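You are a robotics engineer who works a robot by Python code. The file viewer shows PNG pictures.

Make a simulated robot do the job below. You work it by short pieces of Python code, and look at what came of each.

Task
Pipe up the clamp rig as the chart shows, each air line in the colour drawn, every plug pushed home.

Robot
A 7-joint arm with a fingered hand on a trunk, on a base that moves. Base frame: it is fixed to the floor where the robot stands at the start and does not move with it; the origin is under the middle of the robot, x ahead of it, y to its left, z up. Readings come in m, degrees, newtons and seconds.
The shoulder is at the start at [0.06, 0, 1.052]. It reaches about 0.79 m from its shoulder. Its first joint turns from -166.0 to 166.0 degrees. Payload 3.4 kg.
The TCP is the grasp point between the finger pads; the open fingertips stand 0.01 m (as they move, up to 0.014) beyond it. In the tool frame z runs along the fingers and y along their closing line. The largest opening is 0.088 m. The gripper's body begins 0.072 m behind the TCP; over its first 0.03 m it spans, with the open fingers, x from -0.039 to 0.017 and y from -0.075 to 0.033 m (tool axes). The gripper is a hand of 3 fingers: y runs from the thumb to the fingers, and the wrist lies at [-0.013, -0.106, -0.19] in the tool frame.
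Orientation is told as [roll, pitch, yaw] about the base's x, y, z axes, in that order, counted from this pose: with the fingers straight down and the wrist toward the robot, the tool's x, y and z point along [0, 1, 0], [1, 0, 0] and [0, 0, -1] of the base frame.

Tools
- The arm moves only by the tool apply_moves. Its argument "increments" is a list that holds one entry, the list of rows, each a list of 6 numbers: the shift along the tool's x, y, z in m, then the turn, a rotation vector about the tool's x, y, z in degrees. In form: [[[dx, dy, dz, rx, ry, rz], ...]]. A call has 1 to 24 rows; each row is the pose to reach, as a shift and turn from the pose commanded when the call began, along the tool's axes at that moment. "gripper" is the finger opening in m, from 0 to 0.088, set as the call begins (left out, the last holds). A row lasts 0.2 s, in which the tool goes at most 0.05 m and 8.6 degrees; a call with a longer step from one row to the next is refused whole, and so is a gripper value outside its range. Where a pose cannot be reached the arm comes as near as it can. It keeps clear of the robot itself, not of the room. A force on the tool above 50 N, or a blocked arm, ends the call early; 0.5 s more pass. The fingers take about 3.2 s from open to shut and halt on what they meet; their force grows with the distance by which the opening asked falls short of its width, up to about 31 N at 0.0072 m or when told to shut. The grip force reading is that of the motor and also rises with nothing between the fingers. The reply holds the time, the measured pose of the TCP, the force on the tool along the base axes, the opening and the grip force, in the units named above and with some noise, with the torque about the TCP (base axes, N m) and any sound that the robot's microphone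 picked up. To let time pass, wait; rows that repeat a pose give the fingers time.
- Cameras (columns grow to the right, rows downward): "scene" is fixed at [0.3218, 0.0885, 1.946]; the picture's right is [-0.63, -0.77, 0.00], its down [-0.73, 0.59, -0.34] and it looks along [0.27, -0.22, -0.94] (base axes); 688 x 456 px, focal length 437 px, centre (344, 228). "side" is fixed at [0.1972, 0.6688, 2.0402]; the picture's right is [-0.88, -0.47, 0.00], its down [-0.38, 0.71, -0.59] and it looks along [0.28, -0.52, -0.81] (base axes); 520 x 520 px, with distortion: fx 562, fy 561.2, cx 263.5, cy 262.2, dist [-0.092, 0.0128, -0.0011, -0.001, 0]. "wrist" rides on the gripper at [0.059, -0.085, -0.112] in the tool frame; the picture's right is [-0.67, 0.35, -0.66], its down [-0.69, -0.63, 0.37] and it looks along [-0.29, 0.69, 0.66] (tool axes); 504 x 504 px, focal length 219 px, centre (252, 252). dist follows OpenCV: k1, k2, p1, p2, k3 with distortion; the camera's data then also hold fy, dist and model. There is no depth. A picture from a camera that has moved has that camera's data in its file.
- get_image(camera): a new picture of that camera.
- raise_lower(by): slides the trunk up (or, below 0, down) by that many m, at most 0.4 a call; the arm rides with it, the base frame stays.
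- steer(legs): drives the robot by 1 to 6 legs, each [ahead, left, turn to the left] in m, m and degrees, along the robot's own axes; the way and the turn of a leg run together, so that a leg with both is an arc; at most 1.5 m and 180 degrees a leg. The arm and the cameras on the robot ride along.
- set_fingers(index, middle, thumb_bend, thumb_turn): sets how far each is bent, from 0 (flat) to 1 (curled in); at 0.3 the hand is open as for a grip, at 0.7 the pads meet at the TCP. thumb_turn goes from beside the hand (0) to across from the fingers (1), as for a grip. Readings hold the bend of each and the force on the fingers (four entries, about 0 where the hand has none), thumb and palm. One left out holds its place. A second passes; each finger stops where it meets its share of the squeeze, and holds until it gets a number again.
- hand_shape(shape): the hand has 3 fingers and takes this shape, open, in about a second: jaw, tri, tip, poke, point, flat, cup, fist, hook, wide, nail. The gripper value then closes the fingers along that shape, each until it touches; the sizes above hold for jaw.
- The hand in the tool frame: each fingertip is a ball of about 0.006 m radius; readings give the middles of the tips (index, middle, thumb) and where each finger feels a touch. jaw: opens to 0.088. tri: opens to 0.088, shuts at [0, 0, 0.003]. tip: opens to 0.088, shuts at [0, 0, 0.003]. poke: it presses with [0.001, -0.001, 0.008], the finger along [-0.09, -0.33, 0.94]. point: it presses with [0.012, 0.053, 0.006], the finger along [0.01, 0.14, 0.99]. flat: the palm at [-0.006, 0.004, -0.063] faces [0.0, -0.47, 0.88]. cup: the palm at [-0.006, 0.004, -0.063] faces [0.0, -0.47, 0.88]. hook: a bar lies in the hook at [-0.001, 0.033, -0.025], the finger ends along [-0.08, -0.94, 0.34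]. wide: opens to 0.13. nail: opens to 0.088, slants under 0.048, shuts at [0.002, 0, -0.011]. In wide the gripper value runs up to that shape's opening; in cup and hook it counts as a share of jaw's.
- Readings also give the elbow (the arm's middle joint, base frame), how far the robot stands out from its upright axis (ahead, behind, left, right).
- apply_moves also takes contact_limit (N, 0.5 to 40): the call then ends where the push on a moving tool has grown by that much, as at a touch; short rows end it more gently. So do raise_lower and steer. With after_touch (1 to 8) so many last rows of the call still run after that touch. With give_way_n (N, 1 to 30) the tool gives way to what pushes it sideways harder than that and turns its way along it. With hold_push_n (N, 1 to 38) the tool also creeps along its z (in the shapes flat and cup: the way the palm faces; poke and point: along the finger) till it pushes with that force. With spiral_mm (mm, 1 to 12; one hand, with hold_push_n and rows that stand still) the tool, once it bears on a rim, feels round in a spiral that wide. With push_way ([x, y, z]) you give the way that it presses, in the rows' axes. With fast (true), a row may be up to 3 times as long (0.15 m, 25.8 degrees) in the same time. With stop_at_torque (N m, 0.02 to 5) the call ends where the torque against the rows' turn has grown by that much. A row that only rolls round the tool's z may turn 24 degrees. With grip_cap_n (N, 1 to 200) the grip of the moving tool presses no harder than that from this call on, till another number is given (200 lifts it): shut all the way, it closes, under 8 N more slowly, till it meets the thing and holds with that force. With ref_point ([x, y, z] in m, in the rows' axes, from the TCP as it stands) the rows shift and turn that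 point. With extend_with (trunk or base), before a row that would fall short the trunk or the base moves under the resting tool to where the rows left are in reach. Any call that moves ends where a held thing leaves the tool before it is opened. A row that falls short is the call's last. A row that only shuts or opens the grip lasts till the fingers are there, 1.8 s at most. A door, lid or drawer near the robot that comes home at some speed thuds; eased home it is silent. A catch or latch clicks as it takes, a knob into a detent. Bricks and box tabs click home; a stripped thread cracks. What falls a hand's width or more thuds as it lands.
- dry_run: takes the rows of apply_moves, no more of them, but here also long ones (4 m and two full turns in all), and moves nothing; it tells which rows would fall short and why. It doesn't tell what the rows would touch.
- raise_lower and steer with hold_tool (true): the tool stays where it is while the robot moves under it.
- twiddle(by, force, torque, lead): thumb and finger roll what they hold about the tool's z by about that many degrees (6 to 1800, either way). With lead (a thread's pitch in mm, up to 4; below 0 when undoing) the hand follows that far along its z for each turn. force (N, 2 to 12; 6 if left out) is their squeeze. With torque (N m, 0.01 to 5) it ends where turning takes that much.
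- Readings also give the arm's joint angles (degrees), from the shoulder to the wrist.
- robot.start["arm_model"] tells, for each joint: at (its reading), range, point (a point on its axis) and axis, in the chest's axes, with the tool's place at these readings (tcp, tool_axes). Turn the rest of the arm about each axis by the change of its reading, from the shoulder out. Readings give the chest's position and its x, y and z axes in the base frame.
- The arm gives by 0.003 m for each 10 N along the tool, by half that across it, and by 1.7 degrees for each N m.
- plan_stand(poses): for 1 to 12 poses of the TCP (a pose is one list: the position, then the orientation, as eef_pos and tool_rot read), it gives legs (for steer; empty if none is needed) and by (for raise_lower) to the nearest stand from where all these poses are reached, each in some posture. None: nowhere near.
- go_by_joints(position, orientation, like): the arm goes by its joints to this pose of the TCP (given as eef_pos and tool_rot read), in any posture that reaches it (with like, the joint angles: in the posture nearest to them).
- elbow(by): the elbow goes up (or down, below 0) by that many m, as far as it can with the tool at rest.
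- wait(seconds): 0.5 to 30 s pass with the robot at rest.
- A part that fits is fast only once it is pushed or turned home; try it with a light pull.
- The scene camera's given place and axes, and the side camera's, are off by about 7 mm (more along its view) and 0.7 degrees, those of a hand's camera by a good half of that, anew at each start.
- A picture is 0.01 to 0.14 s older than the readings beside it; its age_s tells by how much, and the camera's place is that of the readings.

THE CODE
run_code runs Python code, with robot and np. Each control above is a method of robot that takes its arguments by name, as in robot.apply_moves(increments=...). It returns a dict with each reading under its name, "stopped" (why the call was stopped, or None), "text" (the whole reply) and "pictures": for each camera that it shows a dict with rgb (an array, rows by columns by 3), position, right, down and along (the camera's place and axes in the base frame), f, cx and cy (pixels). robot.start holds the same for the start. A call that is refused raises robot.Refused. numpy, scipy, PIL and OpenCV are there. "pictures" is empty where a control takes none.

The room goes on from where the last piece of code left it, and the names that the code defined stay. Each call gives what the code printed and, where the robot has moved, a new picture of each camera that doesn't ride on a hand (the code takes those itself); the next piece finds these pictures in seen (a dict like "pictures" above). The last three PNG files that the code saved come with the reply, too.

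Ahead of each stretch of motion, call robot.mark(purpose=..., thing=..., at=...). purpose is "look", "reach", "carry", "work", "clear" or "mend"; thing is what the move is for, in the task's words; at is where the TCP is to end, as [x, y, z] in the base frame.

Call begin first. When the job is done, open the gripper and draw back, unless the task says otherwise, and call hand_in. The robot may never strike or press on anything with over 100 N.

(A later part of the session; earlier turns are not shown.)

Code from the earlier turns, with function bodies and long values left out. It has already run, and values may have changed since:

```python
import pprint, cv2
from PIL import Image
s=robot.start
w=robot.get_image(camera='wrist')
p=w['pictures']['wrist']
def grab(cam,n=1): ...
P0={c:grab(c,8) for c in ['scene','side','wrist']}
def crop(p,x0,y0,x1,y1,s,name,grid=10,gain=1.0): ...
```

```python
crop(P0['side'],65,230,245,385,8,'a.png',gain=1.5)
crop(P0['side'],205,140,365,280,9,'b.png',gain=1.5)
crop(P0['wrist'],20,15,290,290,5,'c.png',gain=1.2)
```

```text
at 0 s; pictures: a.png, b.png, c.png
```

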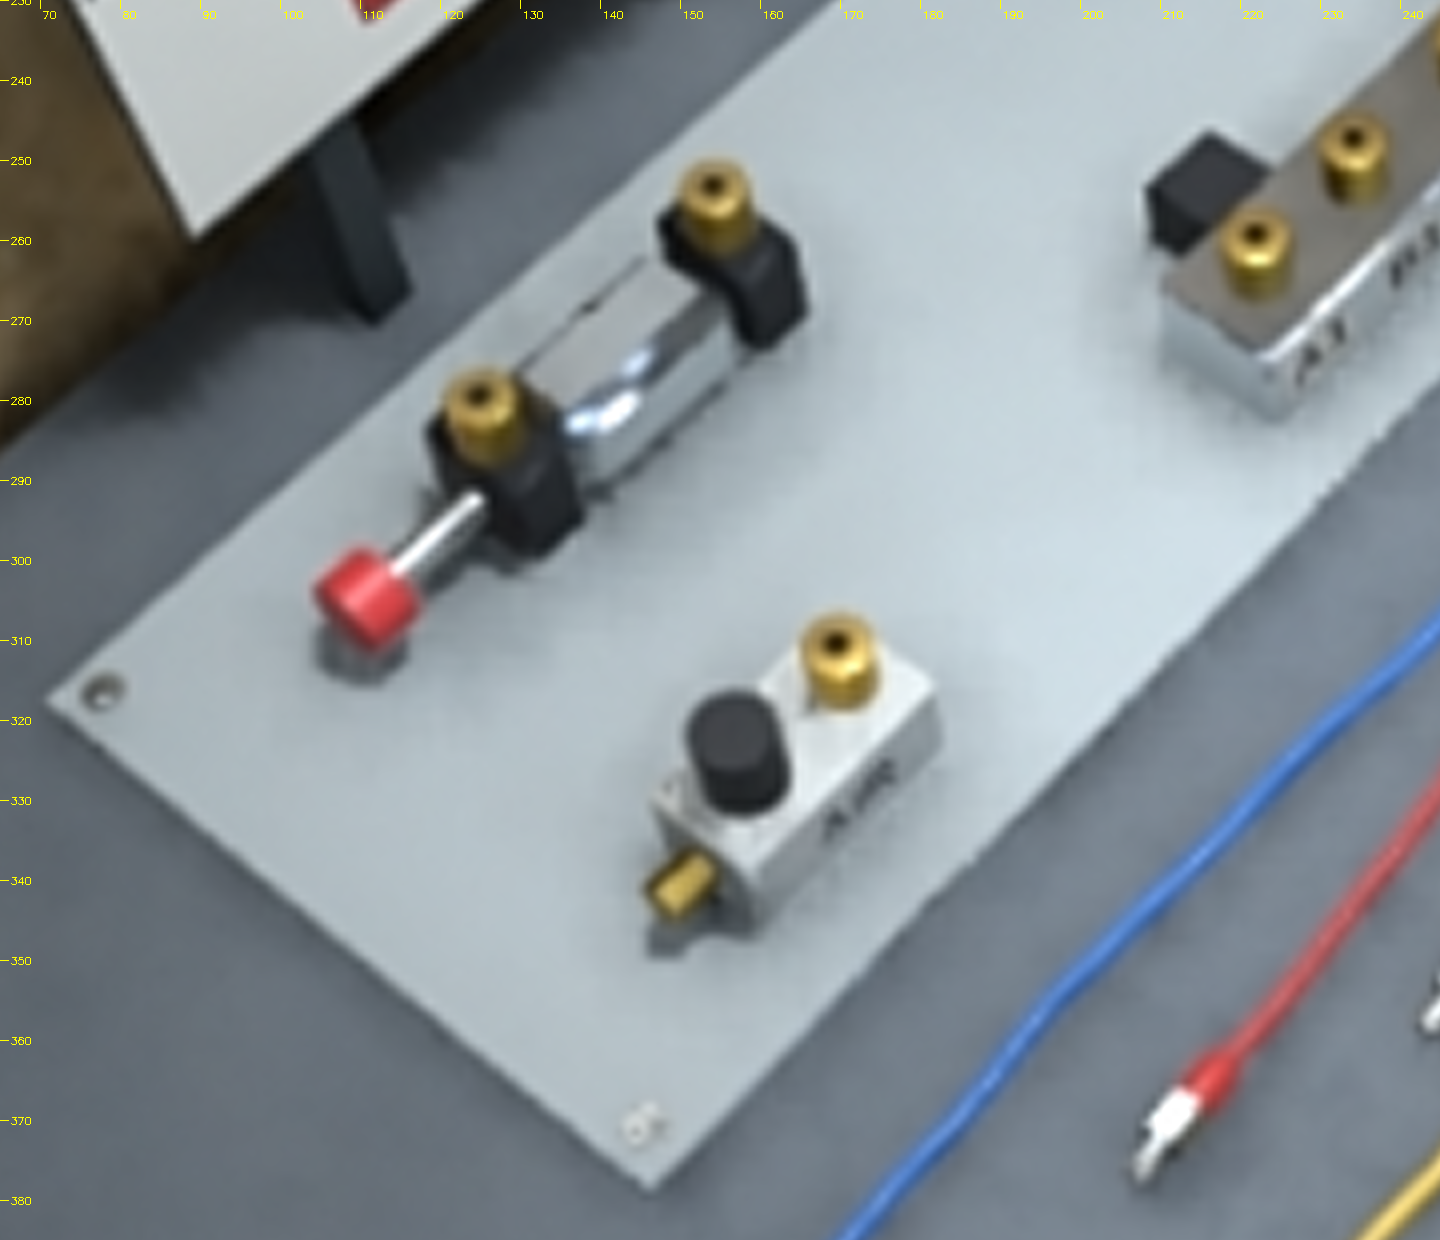

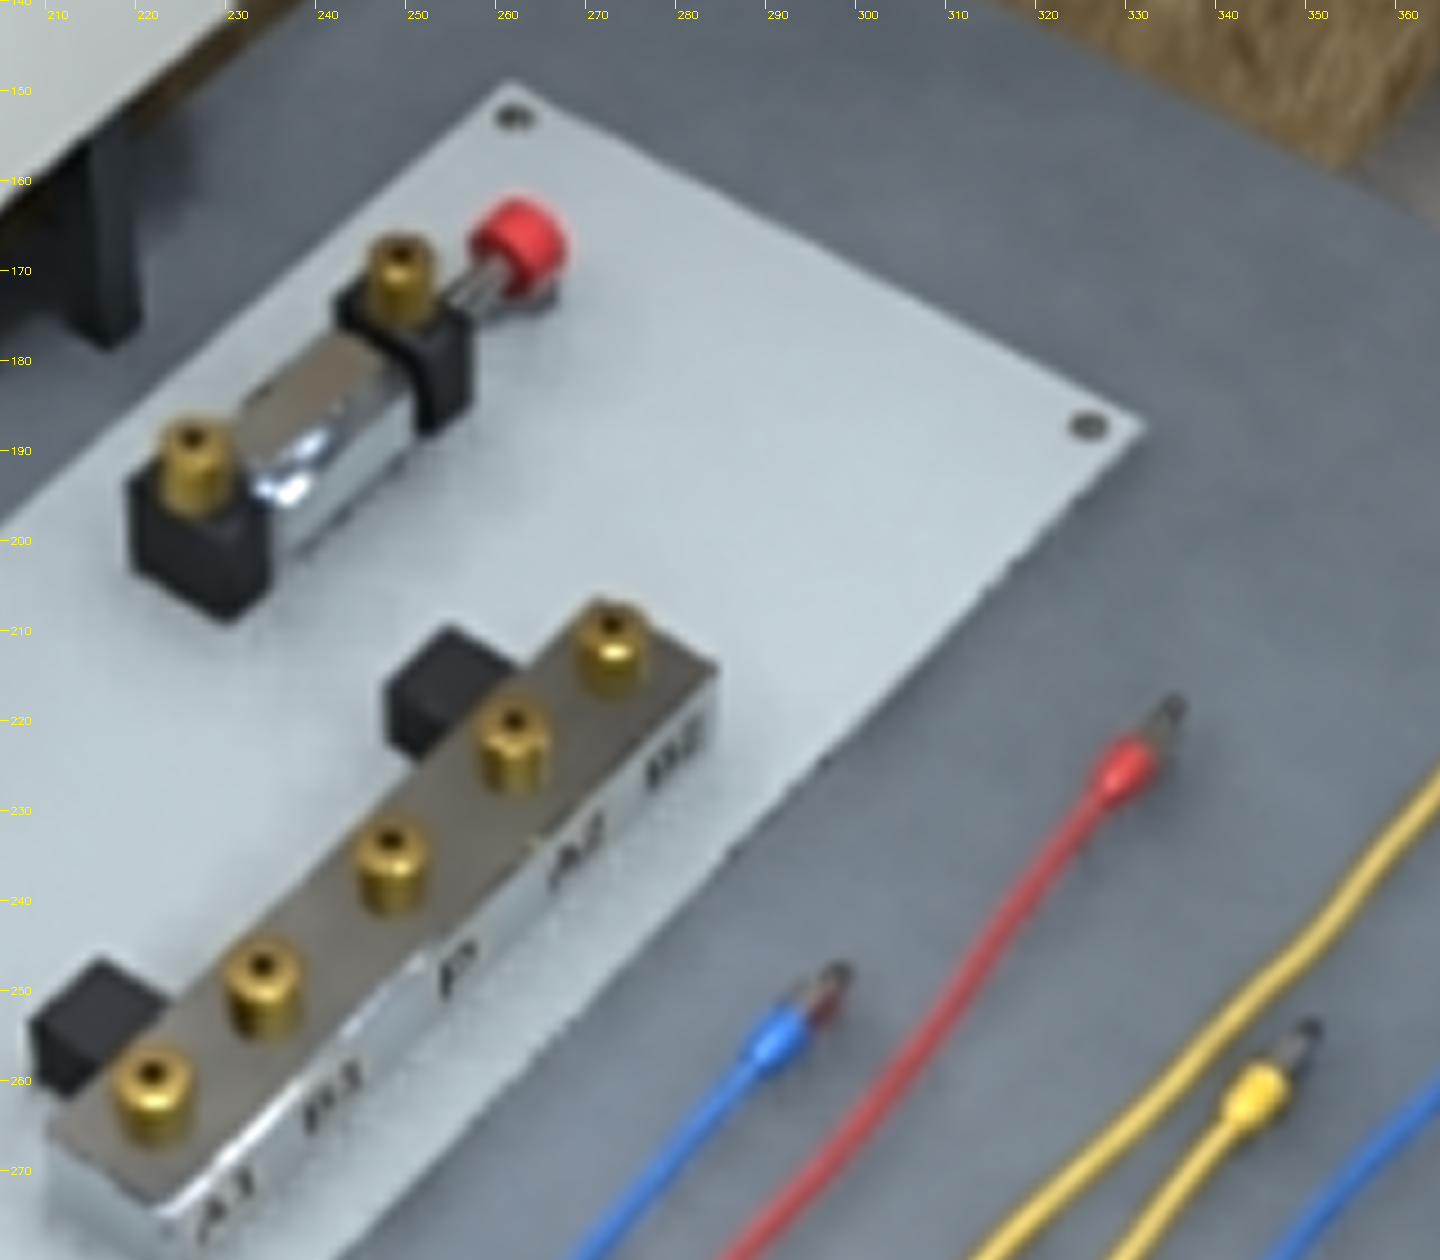

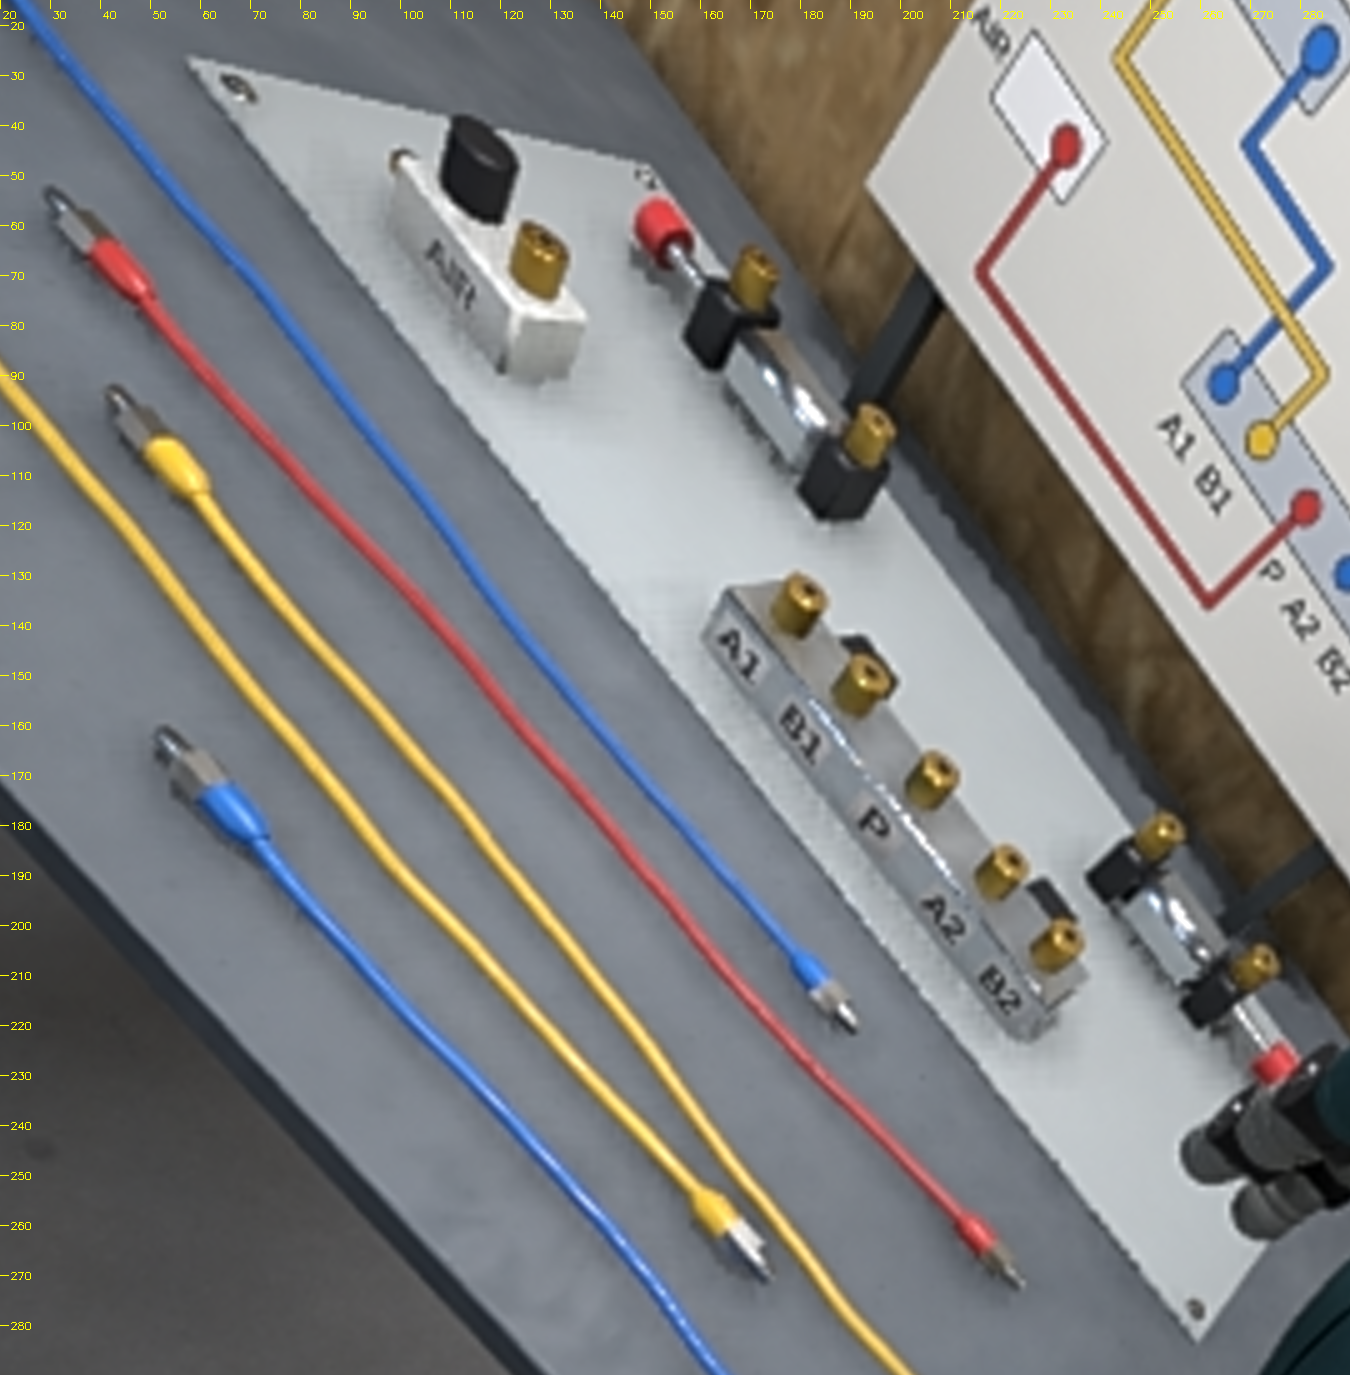

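```python
from scipy.spatial.transform import Rotation as Rot
from scipy.optimize import least_squares
np.set_printoptions(precision=4,suppress=True,linewidth=160)
def cc(x0,y0,s,d): return {k:np.array([x0+(v[0]+.5)/s,y0+(v[1]+.5)/s]) for k,v in d.items()}
obs0={'scene':{},'side':{},'wrist':{}}
obs0['scene'].update(cc(160,190,9,dict(LB=(343,355),LA=(670,186),AIR=(578,781))))
obs0['scene'].update(cc(280,120,9,dict(A1=(116,1074),B1=(267,992),P=(444,896),A2=(618,803),B2=(761,725),RA=(447,374),RB=(739,224),sFR=(980,39),sNR=(1389,594))))
obs0['scene'].update(cc(160,310,7,dict(sNL=(199,84),cNL=(184,137))))
obs0['scene'].update(cc(0,0,3,dict(sFL=(460,734),cFL=(443,729),cFR=(1171,360),cNR=(1323,564),tFL=(259,736),tFR=(1241,243),tNR=(1623,721),hTL=(285,324),hBL=(510,603),hBR=(1061,328))))
obs0['side'].update(cc(65,230,8,dict(LB=(479,395),LA=(713,185),AIR=(836,642),sFL=(102,692),sNL=(643,1125),cFL=(43,701),cNL=(650,1192),hBL=(193,240))))
obs0['side'].update(cc(205,140,9,dict(A1=(152,1074),B1=(262,965),P=(390,840),A2=(514,720),B2=(613,624),RA=(193,438),RB=(401,253),sFR=(514,117),sNR=(1088,426),cFR=(510,78),cNR=(1150,426))))
obs0['side'].update(cc(0,0,3,dict(tFL=(14,1019),tFR=(806,348),tNR=(1303,607),hTL=(107,456),hBR=(693,422))))
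obs0['wrist'].update(cc(20,15,5,dict(AIR=(541,241),LB=(759,262),LA=(876,421),A1=(807,592),B1=(873,672),P=(940,768),A2=(1009,860),B2=(1066,935),RA=(1167,826),RB=(1265,957),sNL=(237,88),sFL=(646,179),sNR=(1196,1309),cNL=(186,57),cNR=(1199,1342),hBL=(866,184))))
obs0['wrist'].update(cc(0,0,2,dict(hBR=(591,396),tNR=(488,828))))
def camR(p): 
    R=np.array([p['right'],p['down'],p['along']],float).T
    U,_,Vt=np.linalg.svd(R); return U@Vt
def proj(p,X,R=None,C=None):
    R=p.get('R',None) if R is None else R
    if R is None: R=camR(p)
    C=p.get('C',p['position']) if C is None else C
    q=(np.atleast_2d(X)-C)@R
    x=q[:,0]/q[:,2]; y=q[:,1]/q[:,2]
    if 'dist' in p:
        k1,k2,p1,p2,k3=p['dist']; r2=x*x+y*y; d=1+k1*r2+k2*r2**2+k3*r2**3
        x,y=x*d+2*p1*x*y+p2*(r2+2*x*x), y*d+p1*(r2+2*y*y)+2*p2*x*y
    o=np.stack([p['f']*x+p['cx'],p.get('fy',p['f'])*y+p['cy']],1)
    return o[0] if np.ndim(X)==1 else o
def ray(p,uv):
    R=p['R'] if 'R' in p else camR(p); C=p.get('C',p['position'])
    x=(uv[0]-p['cx'])/p['f']; y=(uv[1]-p['cy'])/p.get('fy',p['f'])
    if 'dist' in p:
        x,y=cv2.undistortPoints(np.array([[[x,y]]],float),np.eye(3),np.array(p['dist'],float))[0,0]
    d=R@np.array([x,y,1]); return np.array(C,float),d/np.linalg.norm(d)
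def onz(p,uv,z):
    C,d=ray(p,uv); return C+d*(z-C[2])/d[2]
def tri(rays):
    A=np.zeros((3,3));b=np.zeros(3)
    for C,d in rays:
        M=np.eye(3)-np.outer(d,d);A+=M;b+=M@C
    return np.linalg.solve(A,b)
names=sorted(set(k for c in obs0 for k in obs0[c]))
X0={k:tri([ray(P0[c],obs0[c][k]) for c in obs0 if k in obs0[c]]) for k in names}
cams=['scene','side','wrist']
def unpack(x):
    cs={}
    for i,c in enumerate(cams):
        cs[c]=(Rot.from_rotvec(x[6*i:6*i+3]).as_matrix()@camR(P0[c]),P0[c]['position']+x[6*i+3:6*i+6])
    return cs,{k:x[18+3*j:21+3*j] for j,k in enumerate(names)}
def res(x):
    cs,X=unpack(x);r=[]
    for i,c in enumerate(cams):
        f=0.55 if c=='wrist' else 1
        r+=list(x[6*i:6*i+3]/np.radians(0.45*f))+list(x[6*i+3:6*i+6]/(0.005*f))
        for k,uv in obs0[c].items():
            r+=list((proj(P0[c],X[k],*cs[c])-uv)/(0.6 if k[0] in'cth' else 0.2))
    for g in (['A1','B1','P','A2','B2'],['LA','LB','RA','RB'],['sFL','sFR','sNL','sNR'],['cFL','cFR','cNL','cNR'],['tFL','tFR','tNR']):
        z=np.array([X[k][2] for k in g]); r+=list((z-z.mean())/0.0003)
    return np.array(r)
x0=np.concatenate([np.zeros(18)]+[X0[k] for k in names])
sol=least_squares(res,x0); cs,XB=unpack(sol.x)
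print(sol.cost,len(sol.fun)-len(x0))
for i,c in enumerate(cams): print(c,np.degrees(sol.x[6*i:6*i+3]),sol.x[6*i+3:6*i+6])
for k in names: print(k,X0[k],XB[k])
for c in cams: P0[c]['R'],P0[c]['C']=cs[c]
```

```text
35.73969368977641 80
scene [-0.2287 -0.7783 -0.7064] [-0.0008  0.     -0.0014]
side [-0.2259  0.3391  0.3184] [0.006  0.0007 0.0003]
wrist [ 0.2951 -0.2993  0.3344] [-0.0016 -0.0002  0.0003]
A1 [ 0.6975 -0.0483  0.8603] [ 0.7026 -0.0494  0.8642]
A2 [ 0.6675 -0.2145  0.863 ] [ 0.6739 -0.2164  0.8644]
AIR [0.7304 0.1473 0.8603] [0.735  0.1463 0.8648]
B1 [ 0.6888 -0.0977  0.8625] [ 0.6949 -0.099   0.8645]
B2 [ 0.659  -0.2635  0.8633] [ 0.6656 -0.2658  0.8644]
LA [0.8613 0.0226 0.8647] [0.8667 0.0215 0.8687]
LB [0.8796 0.127  0.8633] [0.8841 0.126  0.8686]
P [ 0.6783 -0.1561  0.862 ] [ 0.6842 -0.1576  0.8643]
RA [ 0.8108 -0.2661  0.8662] [ 0.8176 -0.2682  0.8686]
RB [ 0.7919 -0.3689  0.869 ] [ 0.8001 -0.3726  0.8688]
cFL [0.9511 0.2668 0.8259] [0.9757 0.2585 0.8017]
cFR [ 0.8163 -0.4926  0.8374] [ 0.8416 -0.5273  0.8017]
cNL [0.7025 0.3056 0.7968] [0.707  0.3039 0.8017]
cNR [ 0.5649 -0.477   0.8053] [ 0.5731 -0.4828  0.8017]
hBL [0.9747 0.1381 0.9009] [0.9793 0.1372 0.9056]
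hBR [ 0.8772 -0.4105  0.9069] [ 0.8853 -0.414   0.9079]
hTL [1.002  0.1374 1.2579] [1.029  0.1273 1.2408]
sFL [0.9565 0.2488 0.7971] [0.9607 0.2475 0.8029]
sFR [ 0.8106 -0.4832  0.8298] [ 0.8317 -0.5114  0.8029]
sNL [0.7148 0.2901 0.7983] [0.7193 0.2886 0.8031]
sNR [ 0.5828 -0.467   0.8045] [ 0.5903 -0.4716  0.8029]
tFL [1.0488 0.3974 0.8321] [1.083  0.3918 0.7975]
tFR [ 0.8709 -0.6387  0.8415] [ 0.9027 -0.6867  0.7975]
tNR [ 0.2744 -0.5821  0.7924] [ 0.2792 -0.5817  0.7975]
at 0 s; pictures: none, as the robot has not moved
```

```python
def ortho(p,z,xr,yr,res,name=None,gain=1.3,grid=0.05):
    # picture up = +x, picture right = -y
    xs=np.arange(xr[1],xr[0],-res); ys=np.arange(yr[1],yr[0],-res)
    Y,X=np.meshgrid(ys,xs); Pts=np.stack([X.ravel(),Y.ravel(),np.full(X.size,z)],1)
    uv=proj(p,Pts).reshape(X.shape+(2,)).astype(np.float32)-0.5
    im=p['f32'] if 'f32' in p else p['rgb'].astype(np.float32)
    out=np.clip(cv2.remap(im.astype(np.float32),uv[...,0],uv[...,1],cv2.INTER_CUBIC)*gain,0,255).astype(np.uint8).copy()
    if grid:
        for x in np.arange(np.ceil(xr[0]/grid)*grid,xr[1],grid):
            r=int(round((xr[1]-x)/res)); cv2.line(out,(0,r),(10,r),(255,255,0),1); cv2.putText(out,'%.2f'%x,(12,r+4),0,0.35,(255,255,0),1)
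        for y in np.arange(np.ceil(yr[0]/grid)*grid,yr[1],grid):
            c=int(round((yr[1]-y)/res)); cv2.line(out,(c,0),(c,10),(255,255,0),1); cv2.putText(out,'%.2f'%y,(c-12,20),0,0.35,(255,255,0),1)
    if name: Image.fromarray(out).save(name)
    return out
ortho(P0['scene'],0.804,(0.25,1.0),(-0.62,0.45),0.00065,'a.png')
ortho(P0['side'],0.804,(0.25,1.0),(-0.62,0.45),0.00065,'b.png')
ortho(P0['wrist'],0.804,(0.25,1.0),(-0.62,0.45),0.00065,'c.png');
```

```text
at 0 s; pictures: a.png, b.png, c.png
```

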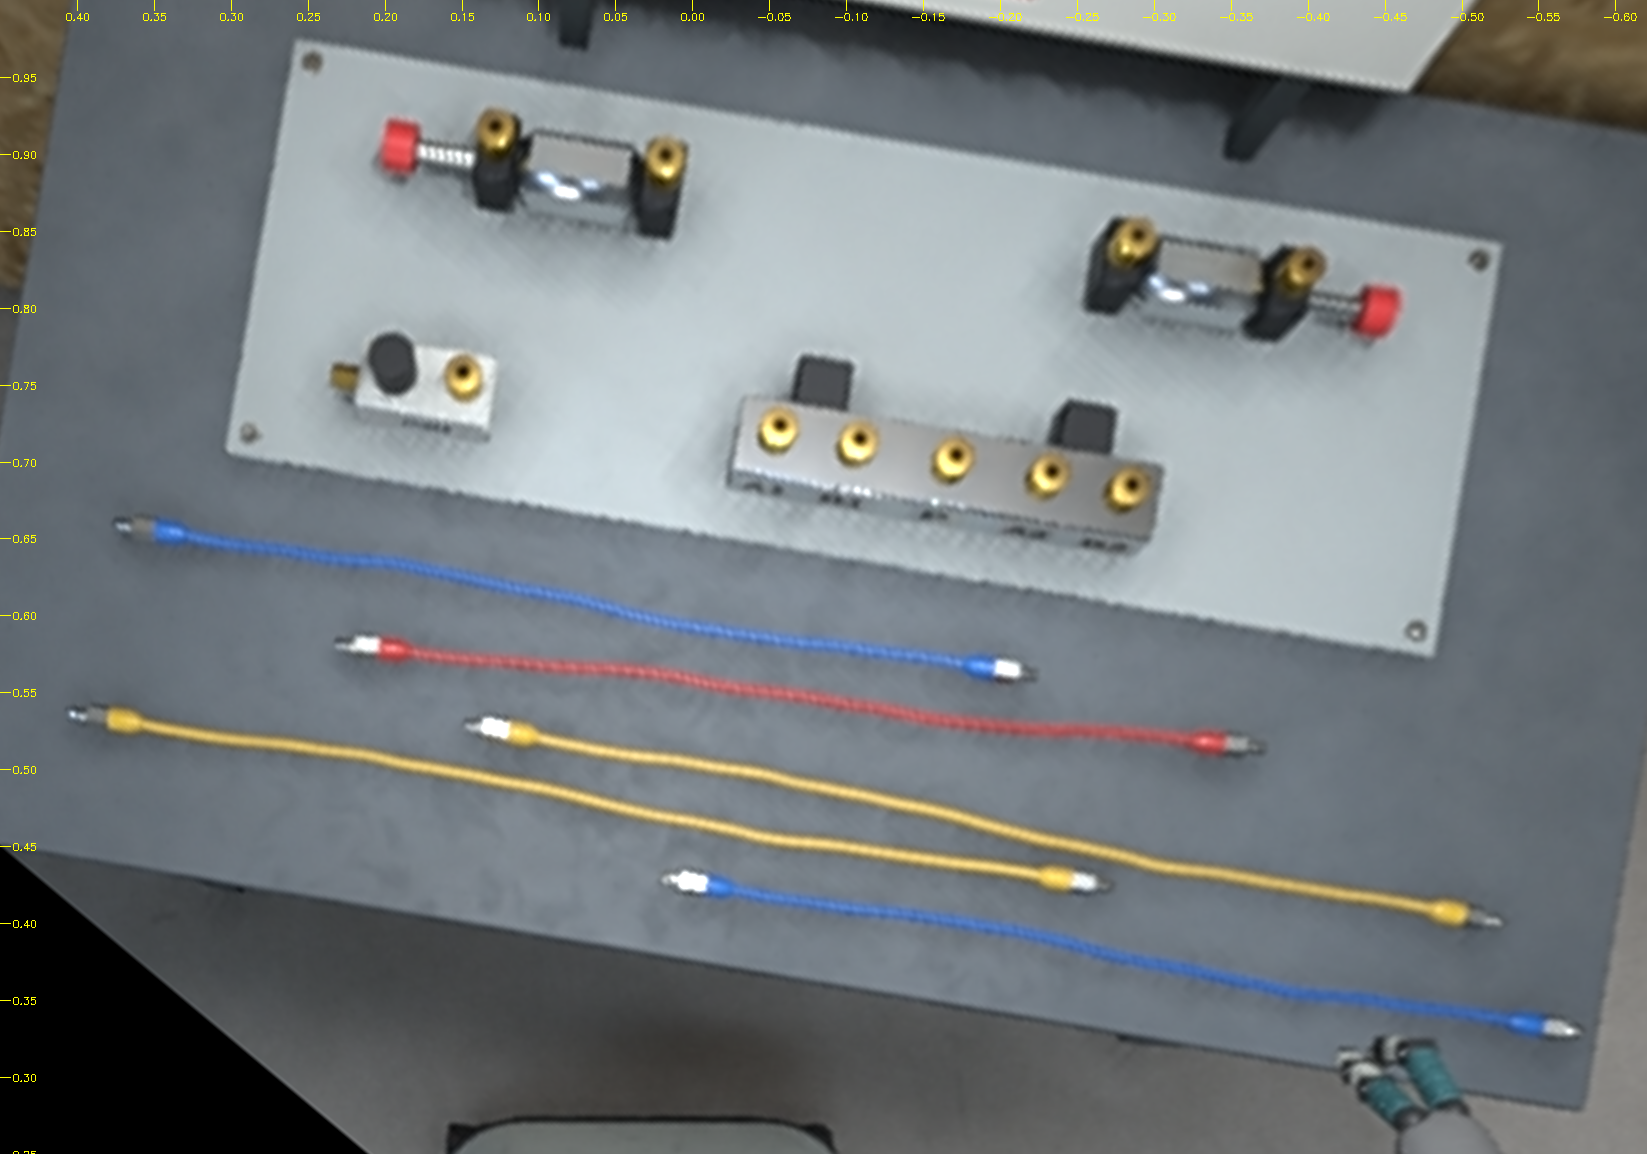

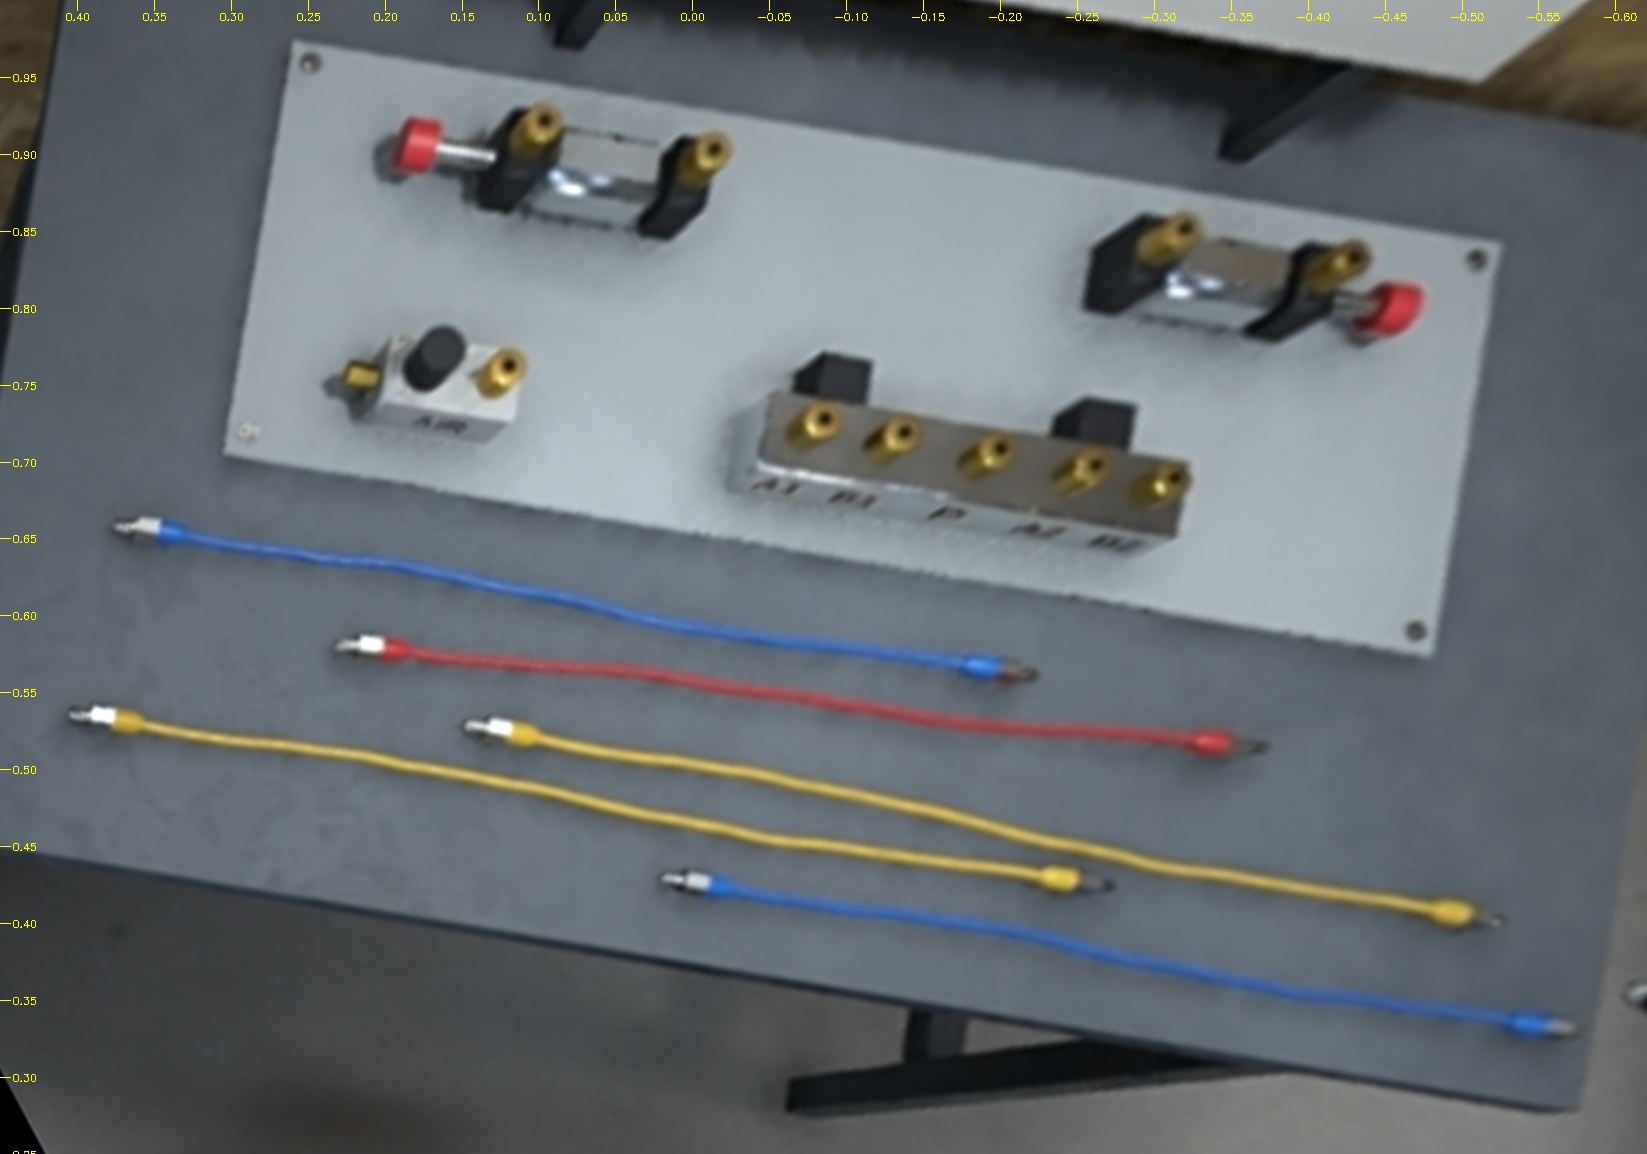

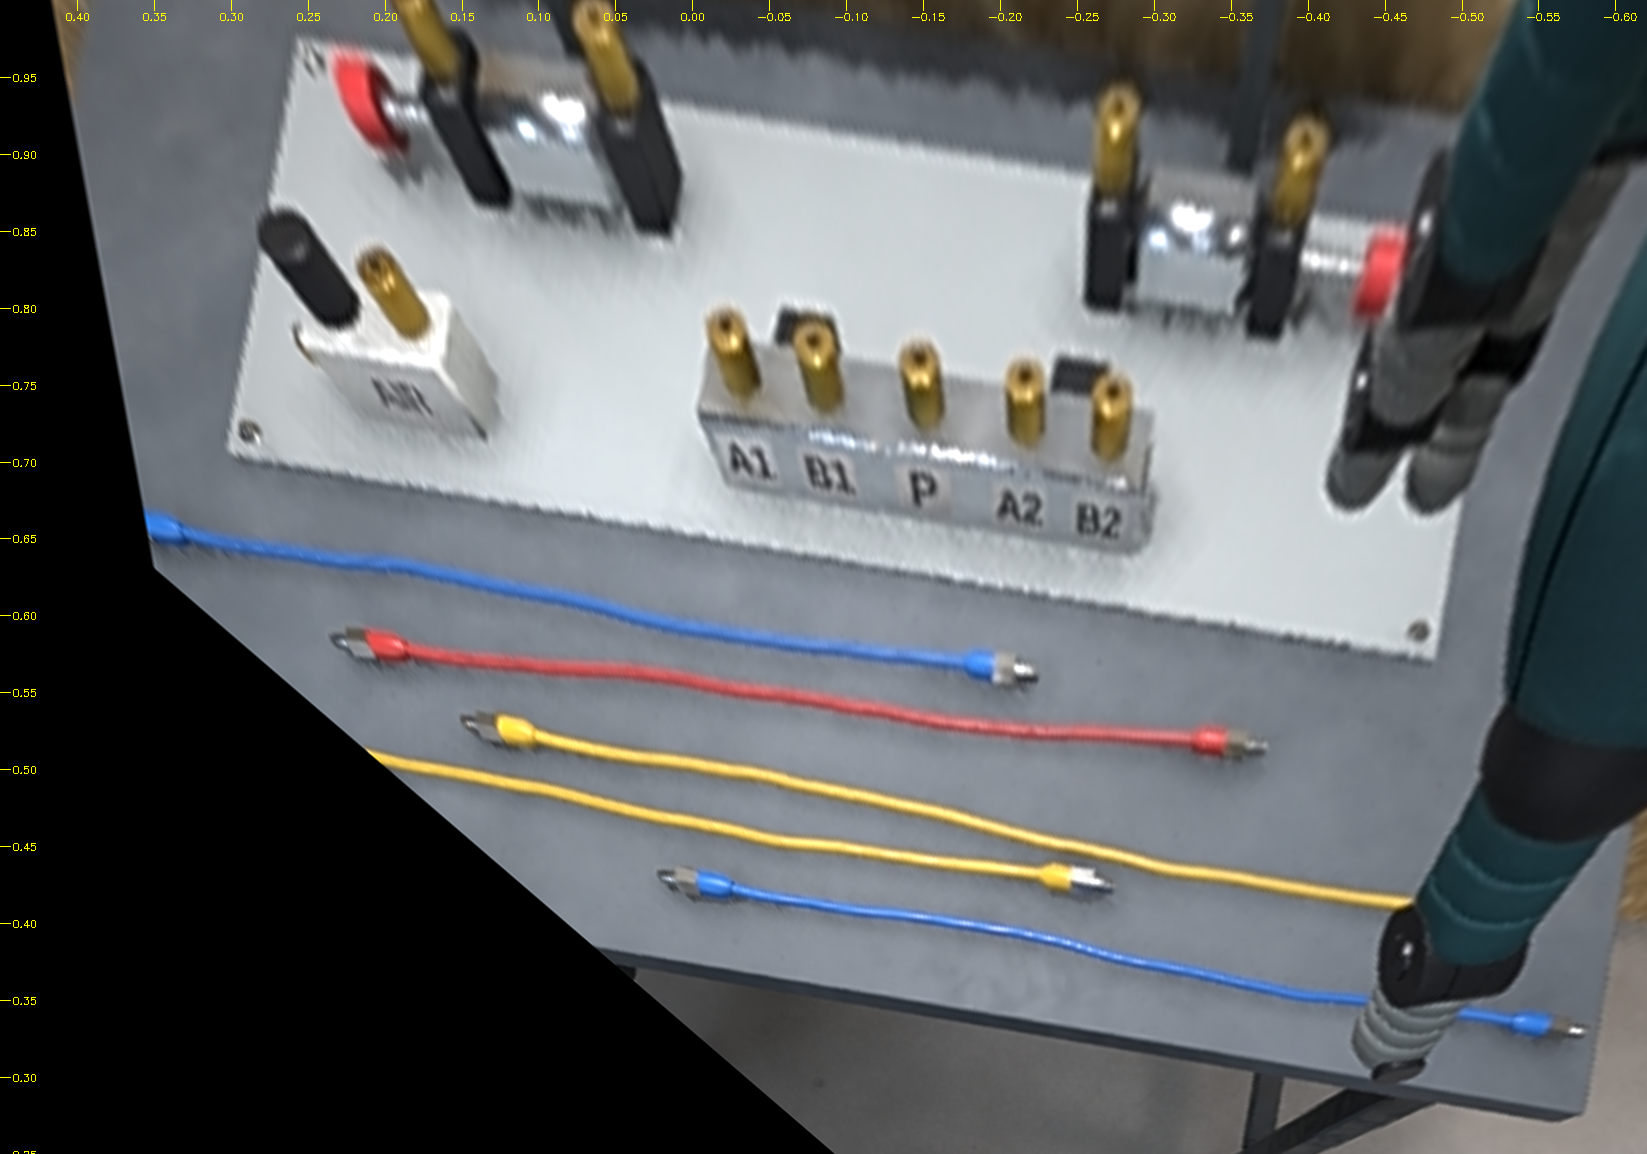

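```python
c=tri([ray(P0['scene'],np.array([1345,1175])/3),ray(P0['side'],np.array([1270,978])/3)]);print('box FR',c)
print('box FL',onz(P0['side'],np.array([1122,1298])/3,c[2]), onz(P0['side'],np.array([1520,1490])/3,c[2]))
c2=tri([ray(P0['scene'],np.array([1245,1105])/3),ray(P0['side'],np.array([1105,1212])/3)]);print('base FR',c2)
print('table NL',onz(P0['side'],np.array([577,1518])/3,0.7975))
# plug crops
pl0=dict(B1L=(155,530),B1R=(995,668),RL=(379,648),RR=(1225,742),Y1L=(508,731),Y1R=(1466,914),Y2L=(108,718),Y2R=(1072,880),B2L=(706,884),B2R=(1544,1026))
pl0={k:np.array([1.0-v[1]*0.00065,0.45-v[0]*0.00065,0.804]) for k,v in pl0.items()}
rows=[]
for k,v in pl0.items():
    rows.append(np.hstack([ortho(P0[c],0.8045,(v[0]-0.015,v[0]+0.015),(v[1]-0.05,v[1]+0.05),0.0002,grid=0)[:150,:500] for c in cams]))
    print(k,v)
Image.fromarray(np.vstack(rows)).save('a.png')
crop(P0['scene'],480,235,688,370,7,'b.png',gain=1.6)
crop(P0['side'],400,110,520,210,10,'c.png',gain=1.6)
r=robot.dry_run(increments=[[[0.05,0.2,0.2,0,0,0]]]);print(r)
```

```text
box FR [ 0.1754 -0.0931  0.8861]
box FL [0.1797 0.2033 0.8861] [-0.1111  0.2036  0.8861]
base FR [ 0.2231 -0.1778  0.1597]
table NL [0.4552 0.4982 0.7975]
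B1L [0.6555 0.3493 0.804 ]
B1R [ 0.5658 -0.1967  0.804 ]
RL [0.5788 0.2037 0.804 ]
RR [ 0.5177 -0.3463  0.804 ]
Y1L [0.5249 0.1198 0.804 ]
Y1R [ 0.4059 -0.5029  0.804 ]
Y2L [0.5333 0.3798 0.804 ]
Y2R [ 0.428  -0.2468  0.804 ]
B2L [ 0.4254 -0.0089  0.804 ]
B2R [ 0.3331 -0.5536  0.804 ]
{'stopped': None, 'text': 'every row is in reach\nfingertips at the last pose, as now bent (base frame): [[0.511, -0.23, 0.929], [0.512, -0.244, 0.928], [0.412, -0.235, 0.93]]', 'every row is in reach': '', 'fingertips at the last pose, as now bent (base frame)': [[0.511, -0.23, 0.929], [0.512, -0.244, 0.928], [0.412, -0.235, 0.93]], 'pictures': {}}
at 0 s; pictures: scene, side, a.png, b.png, c.png
```

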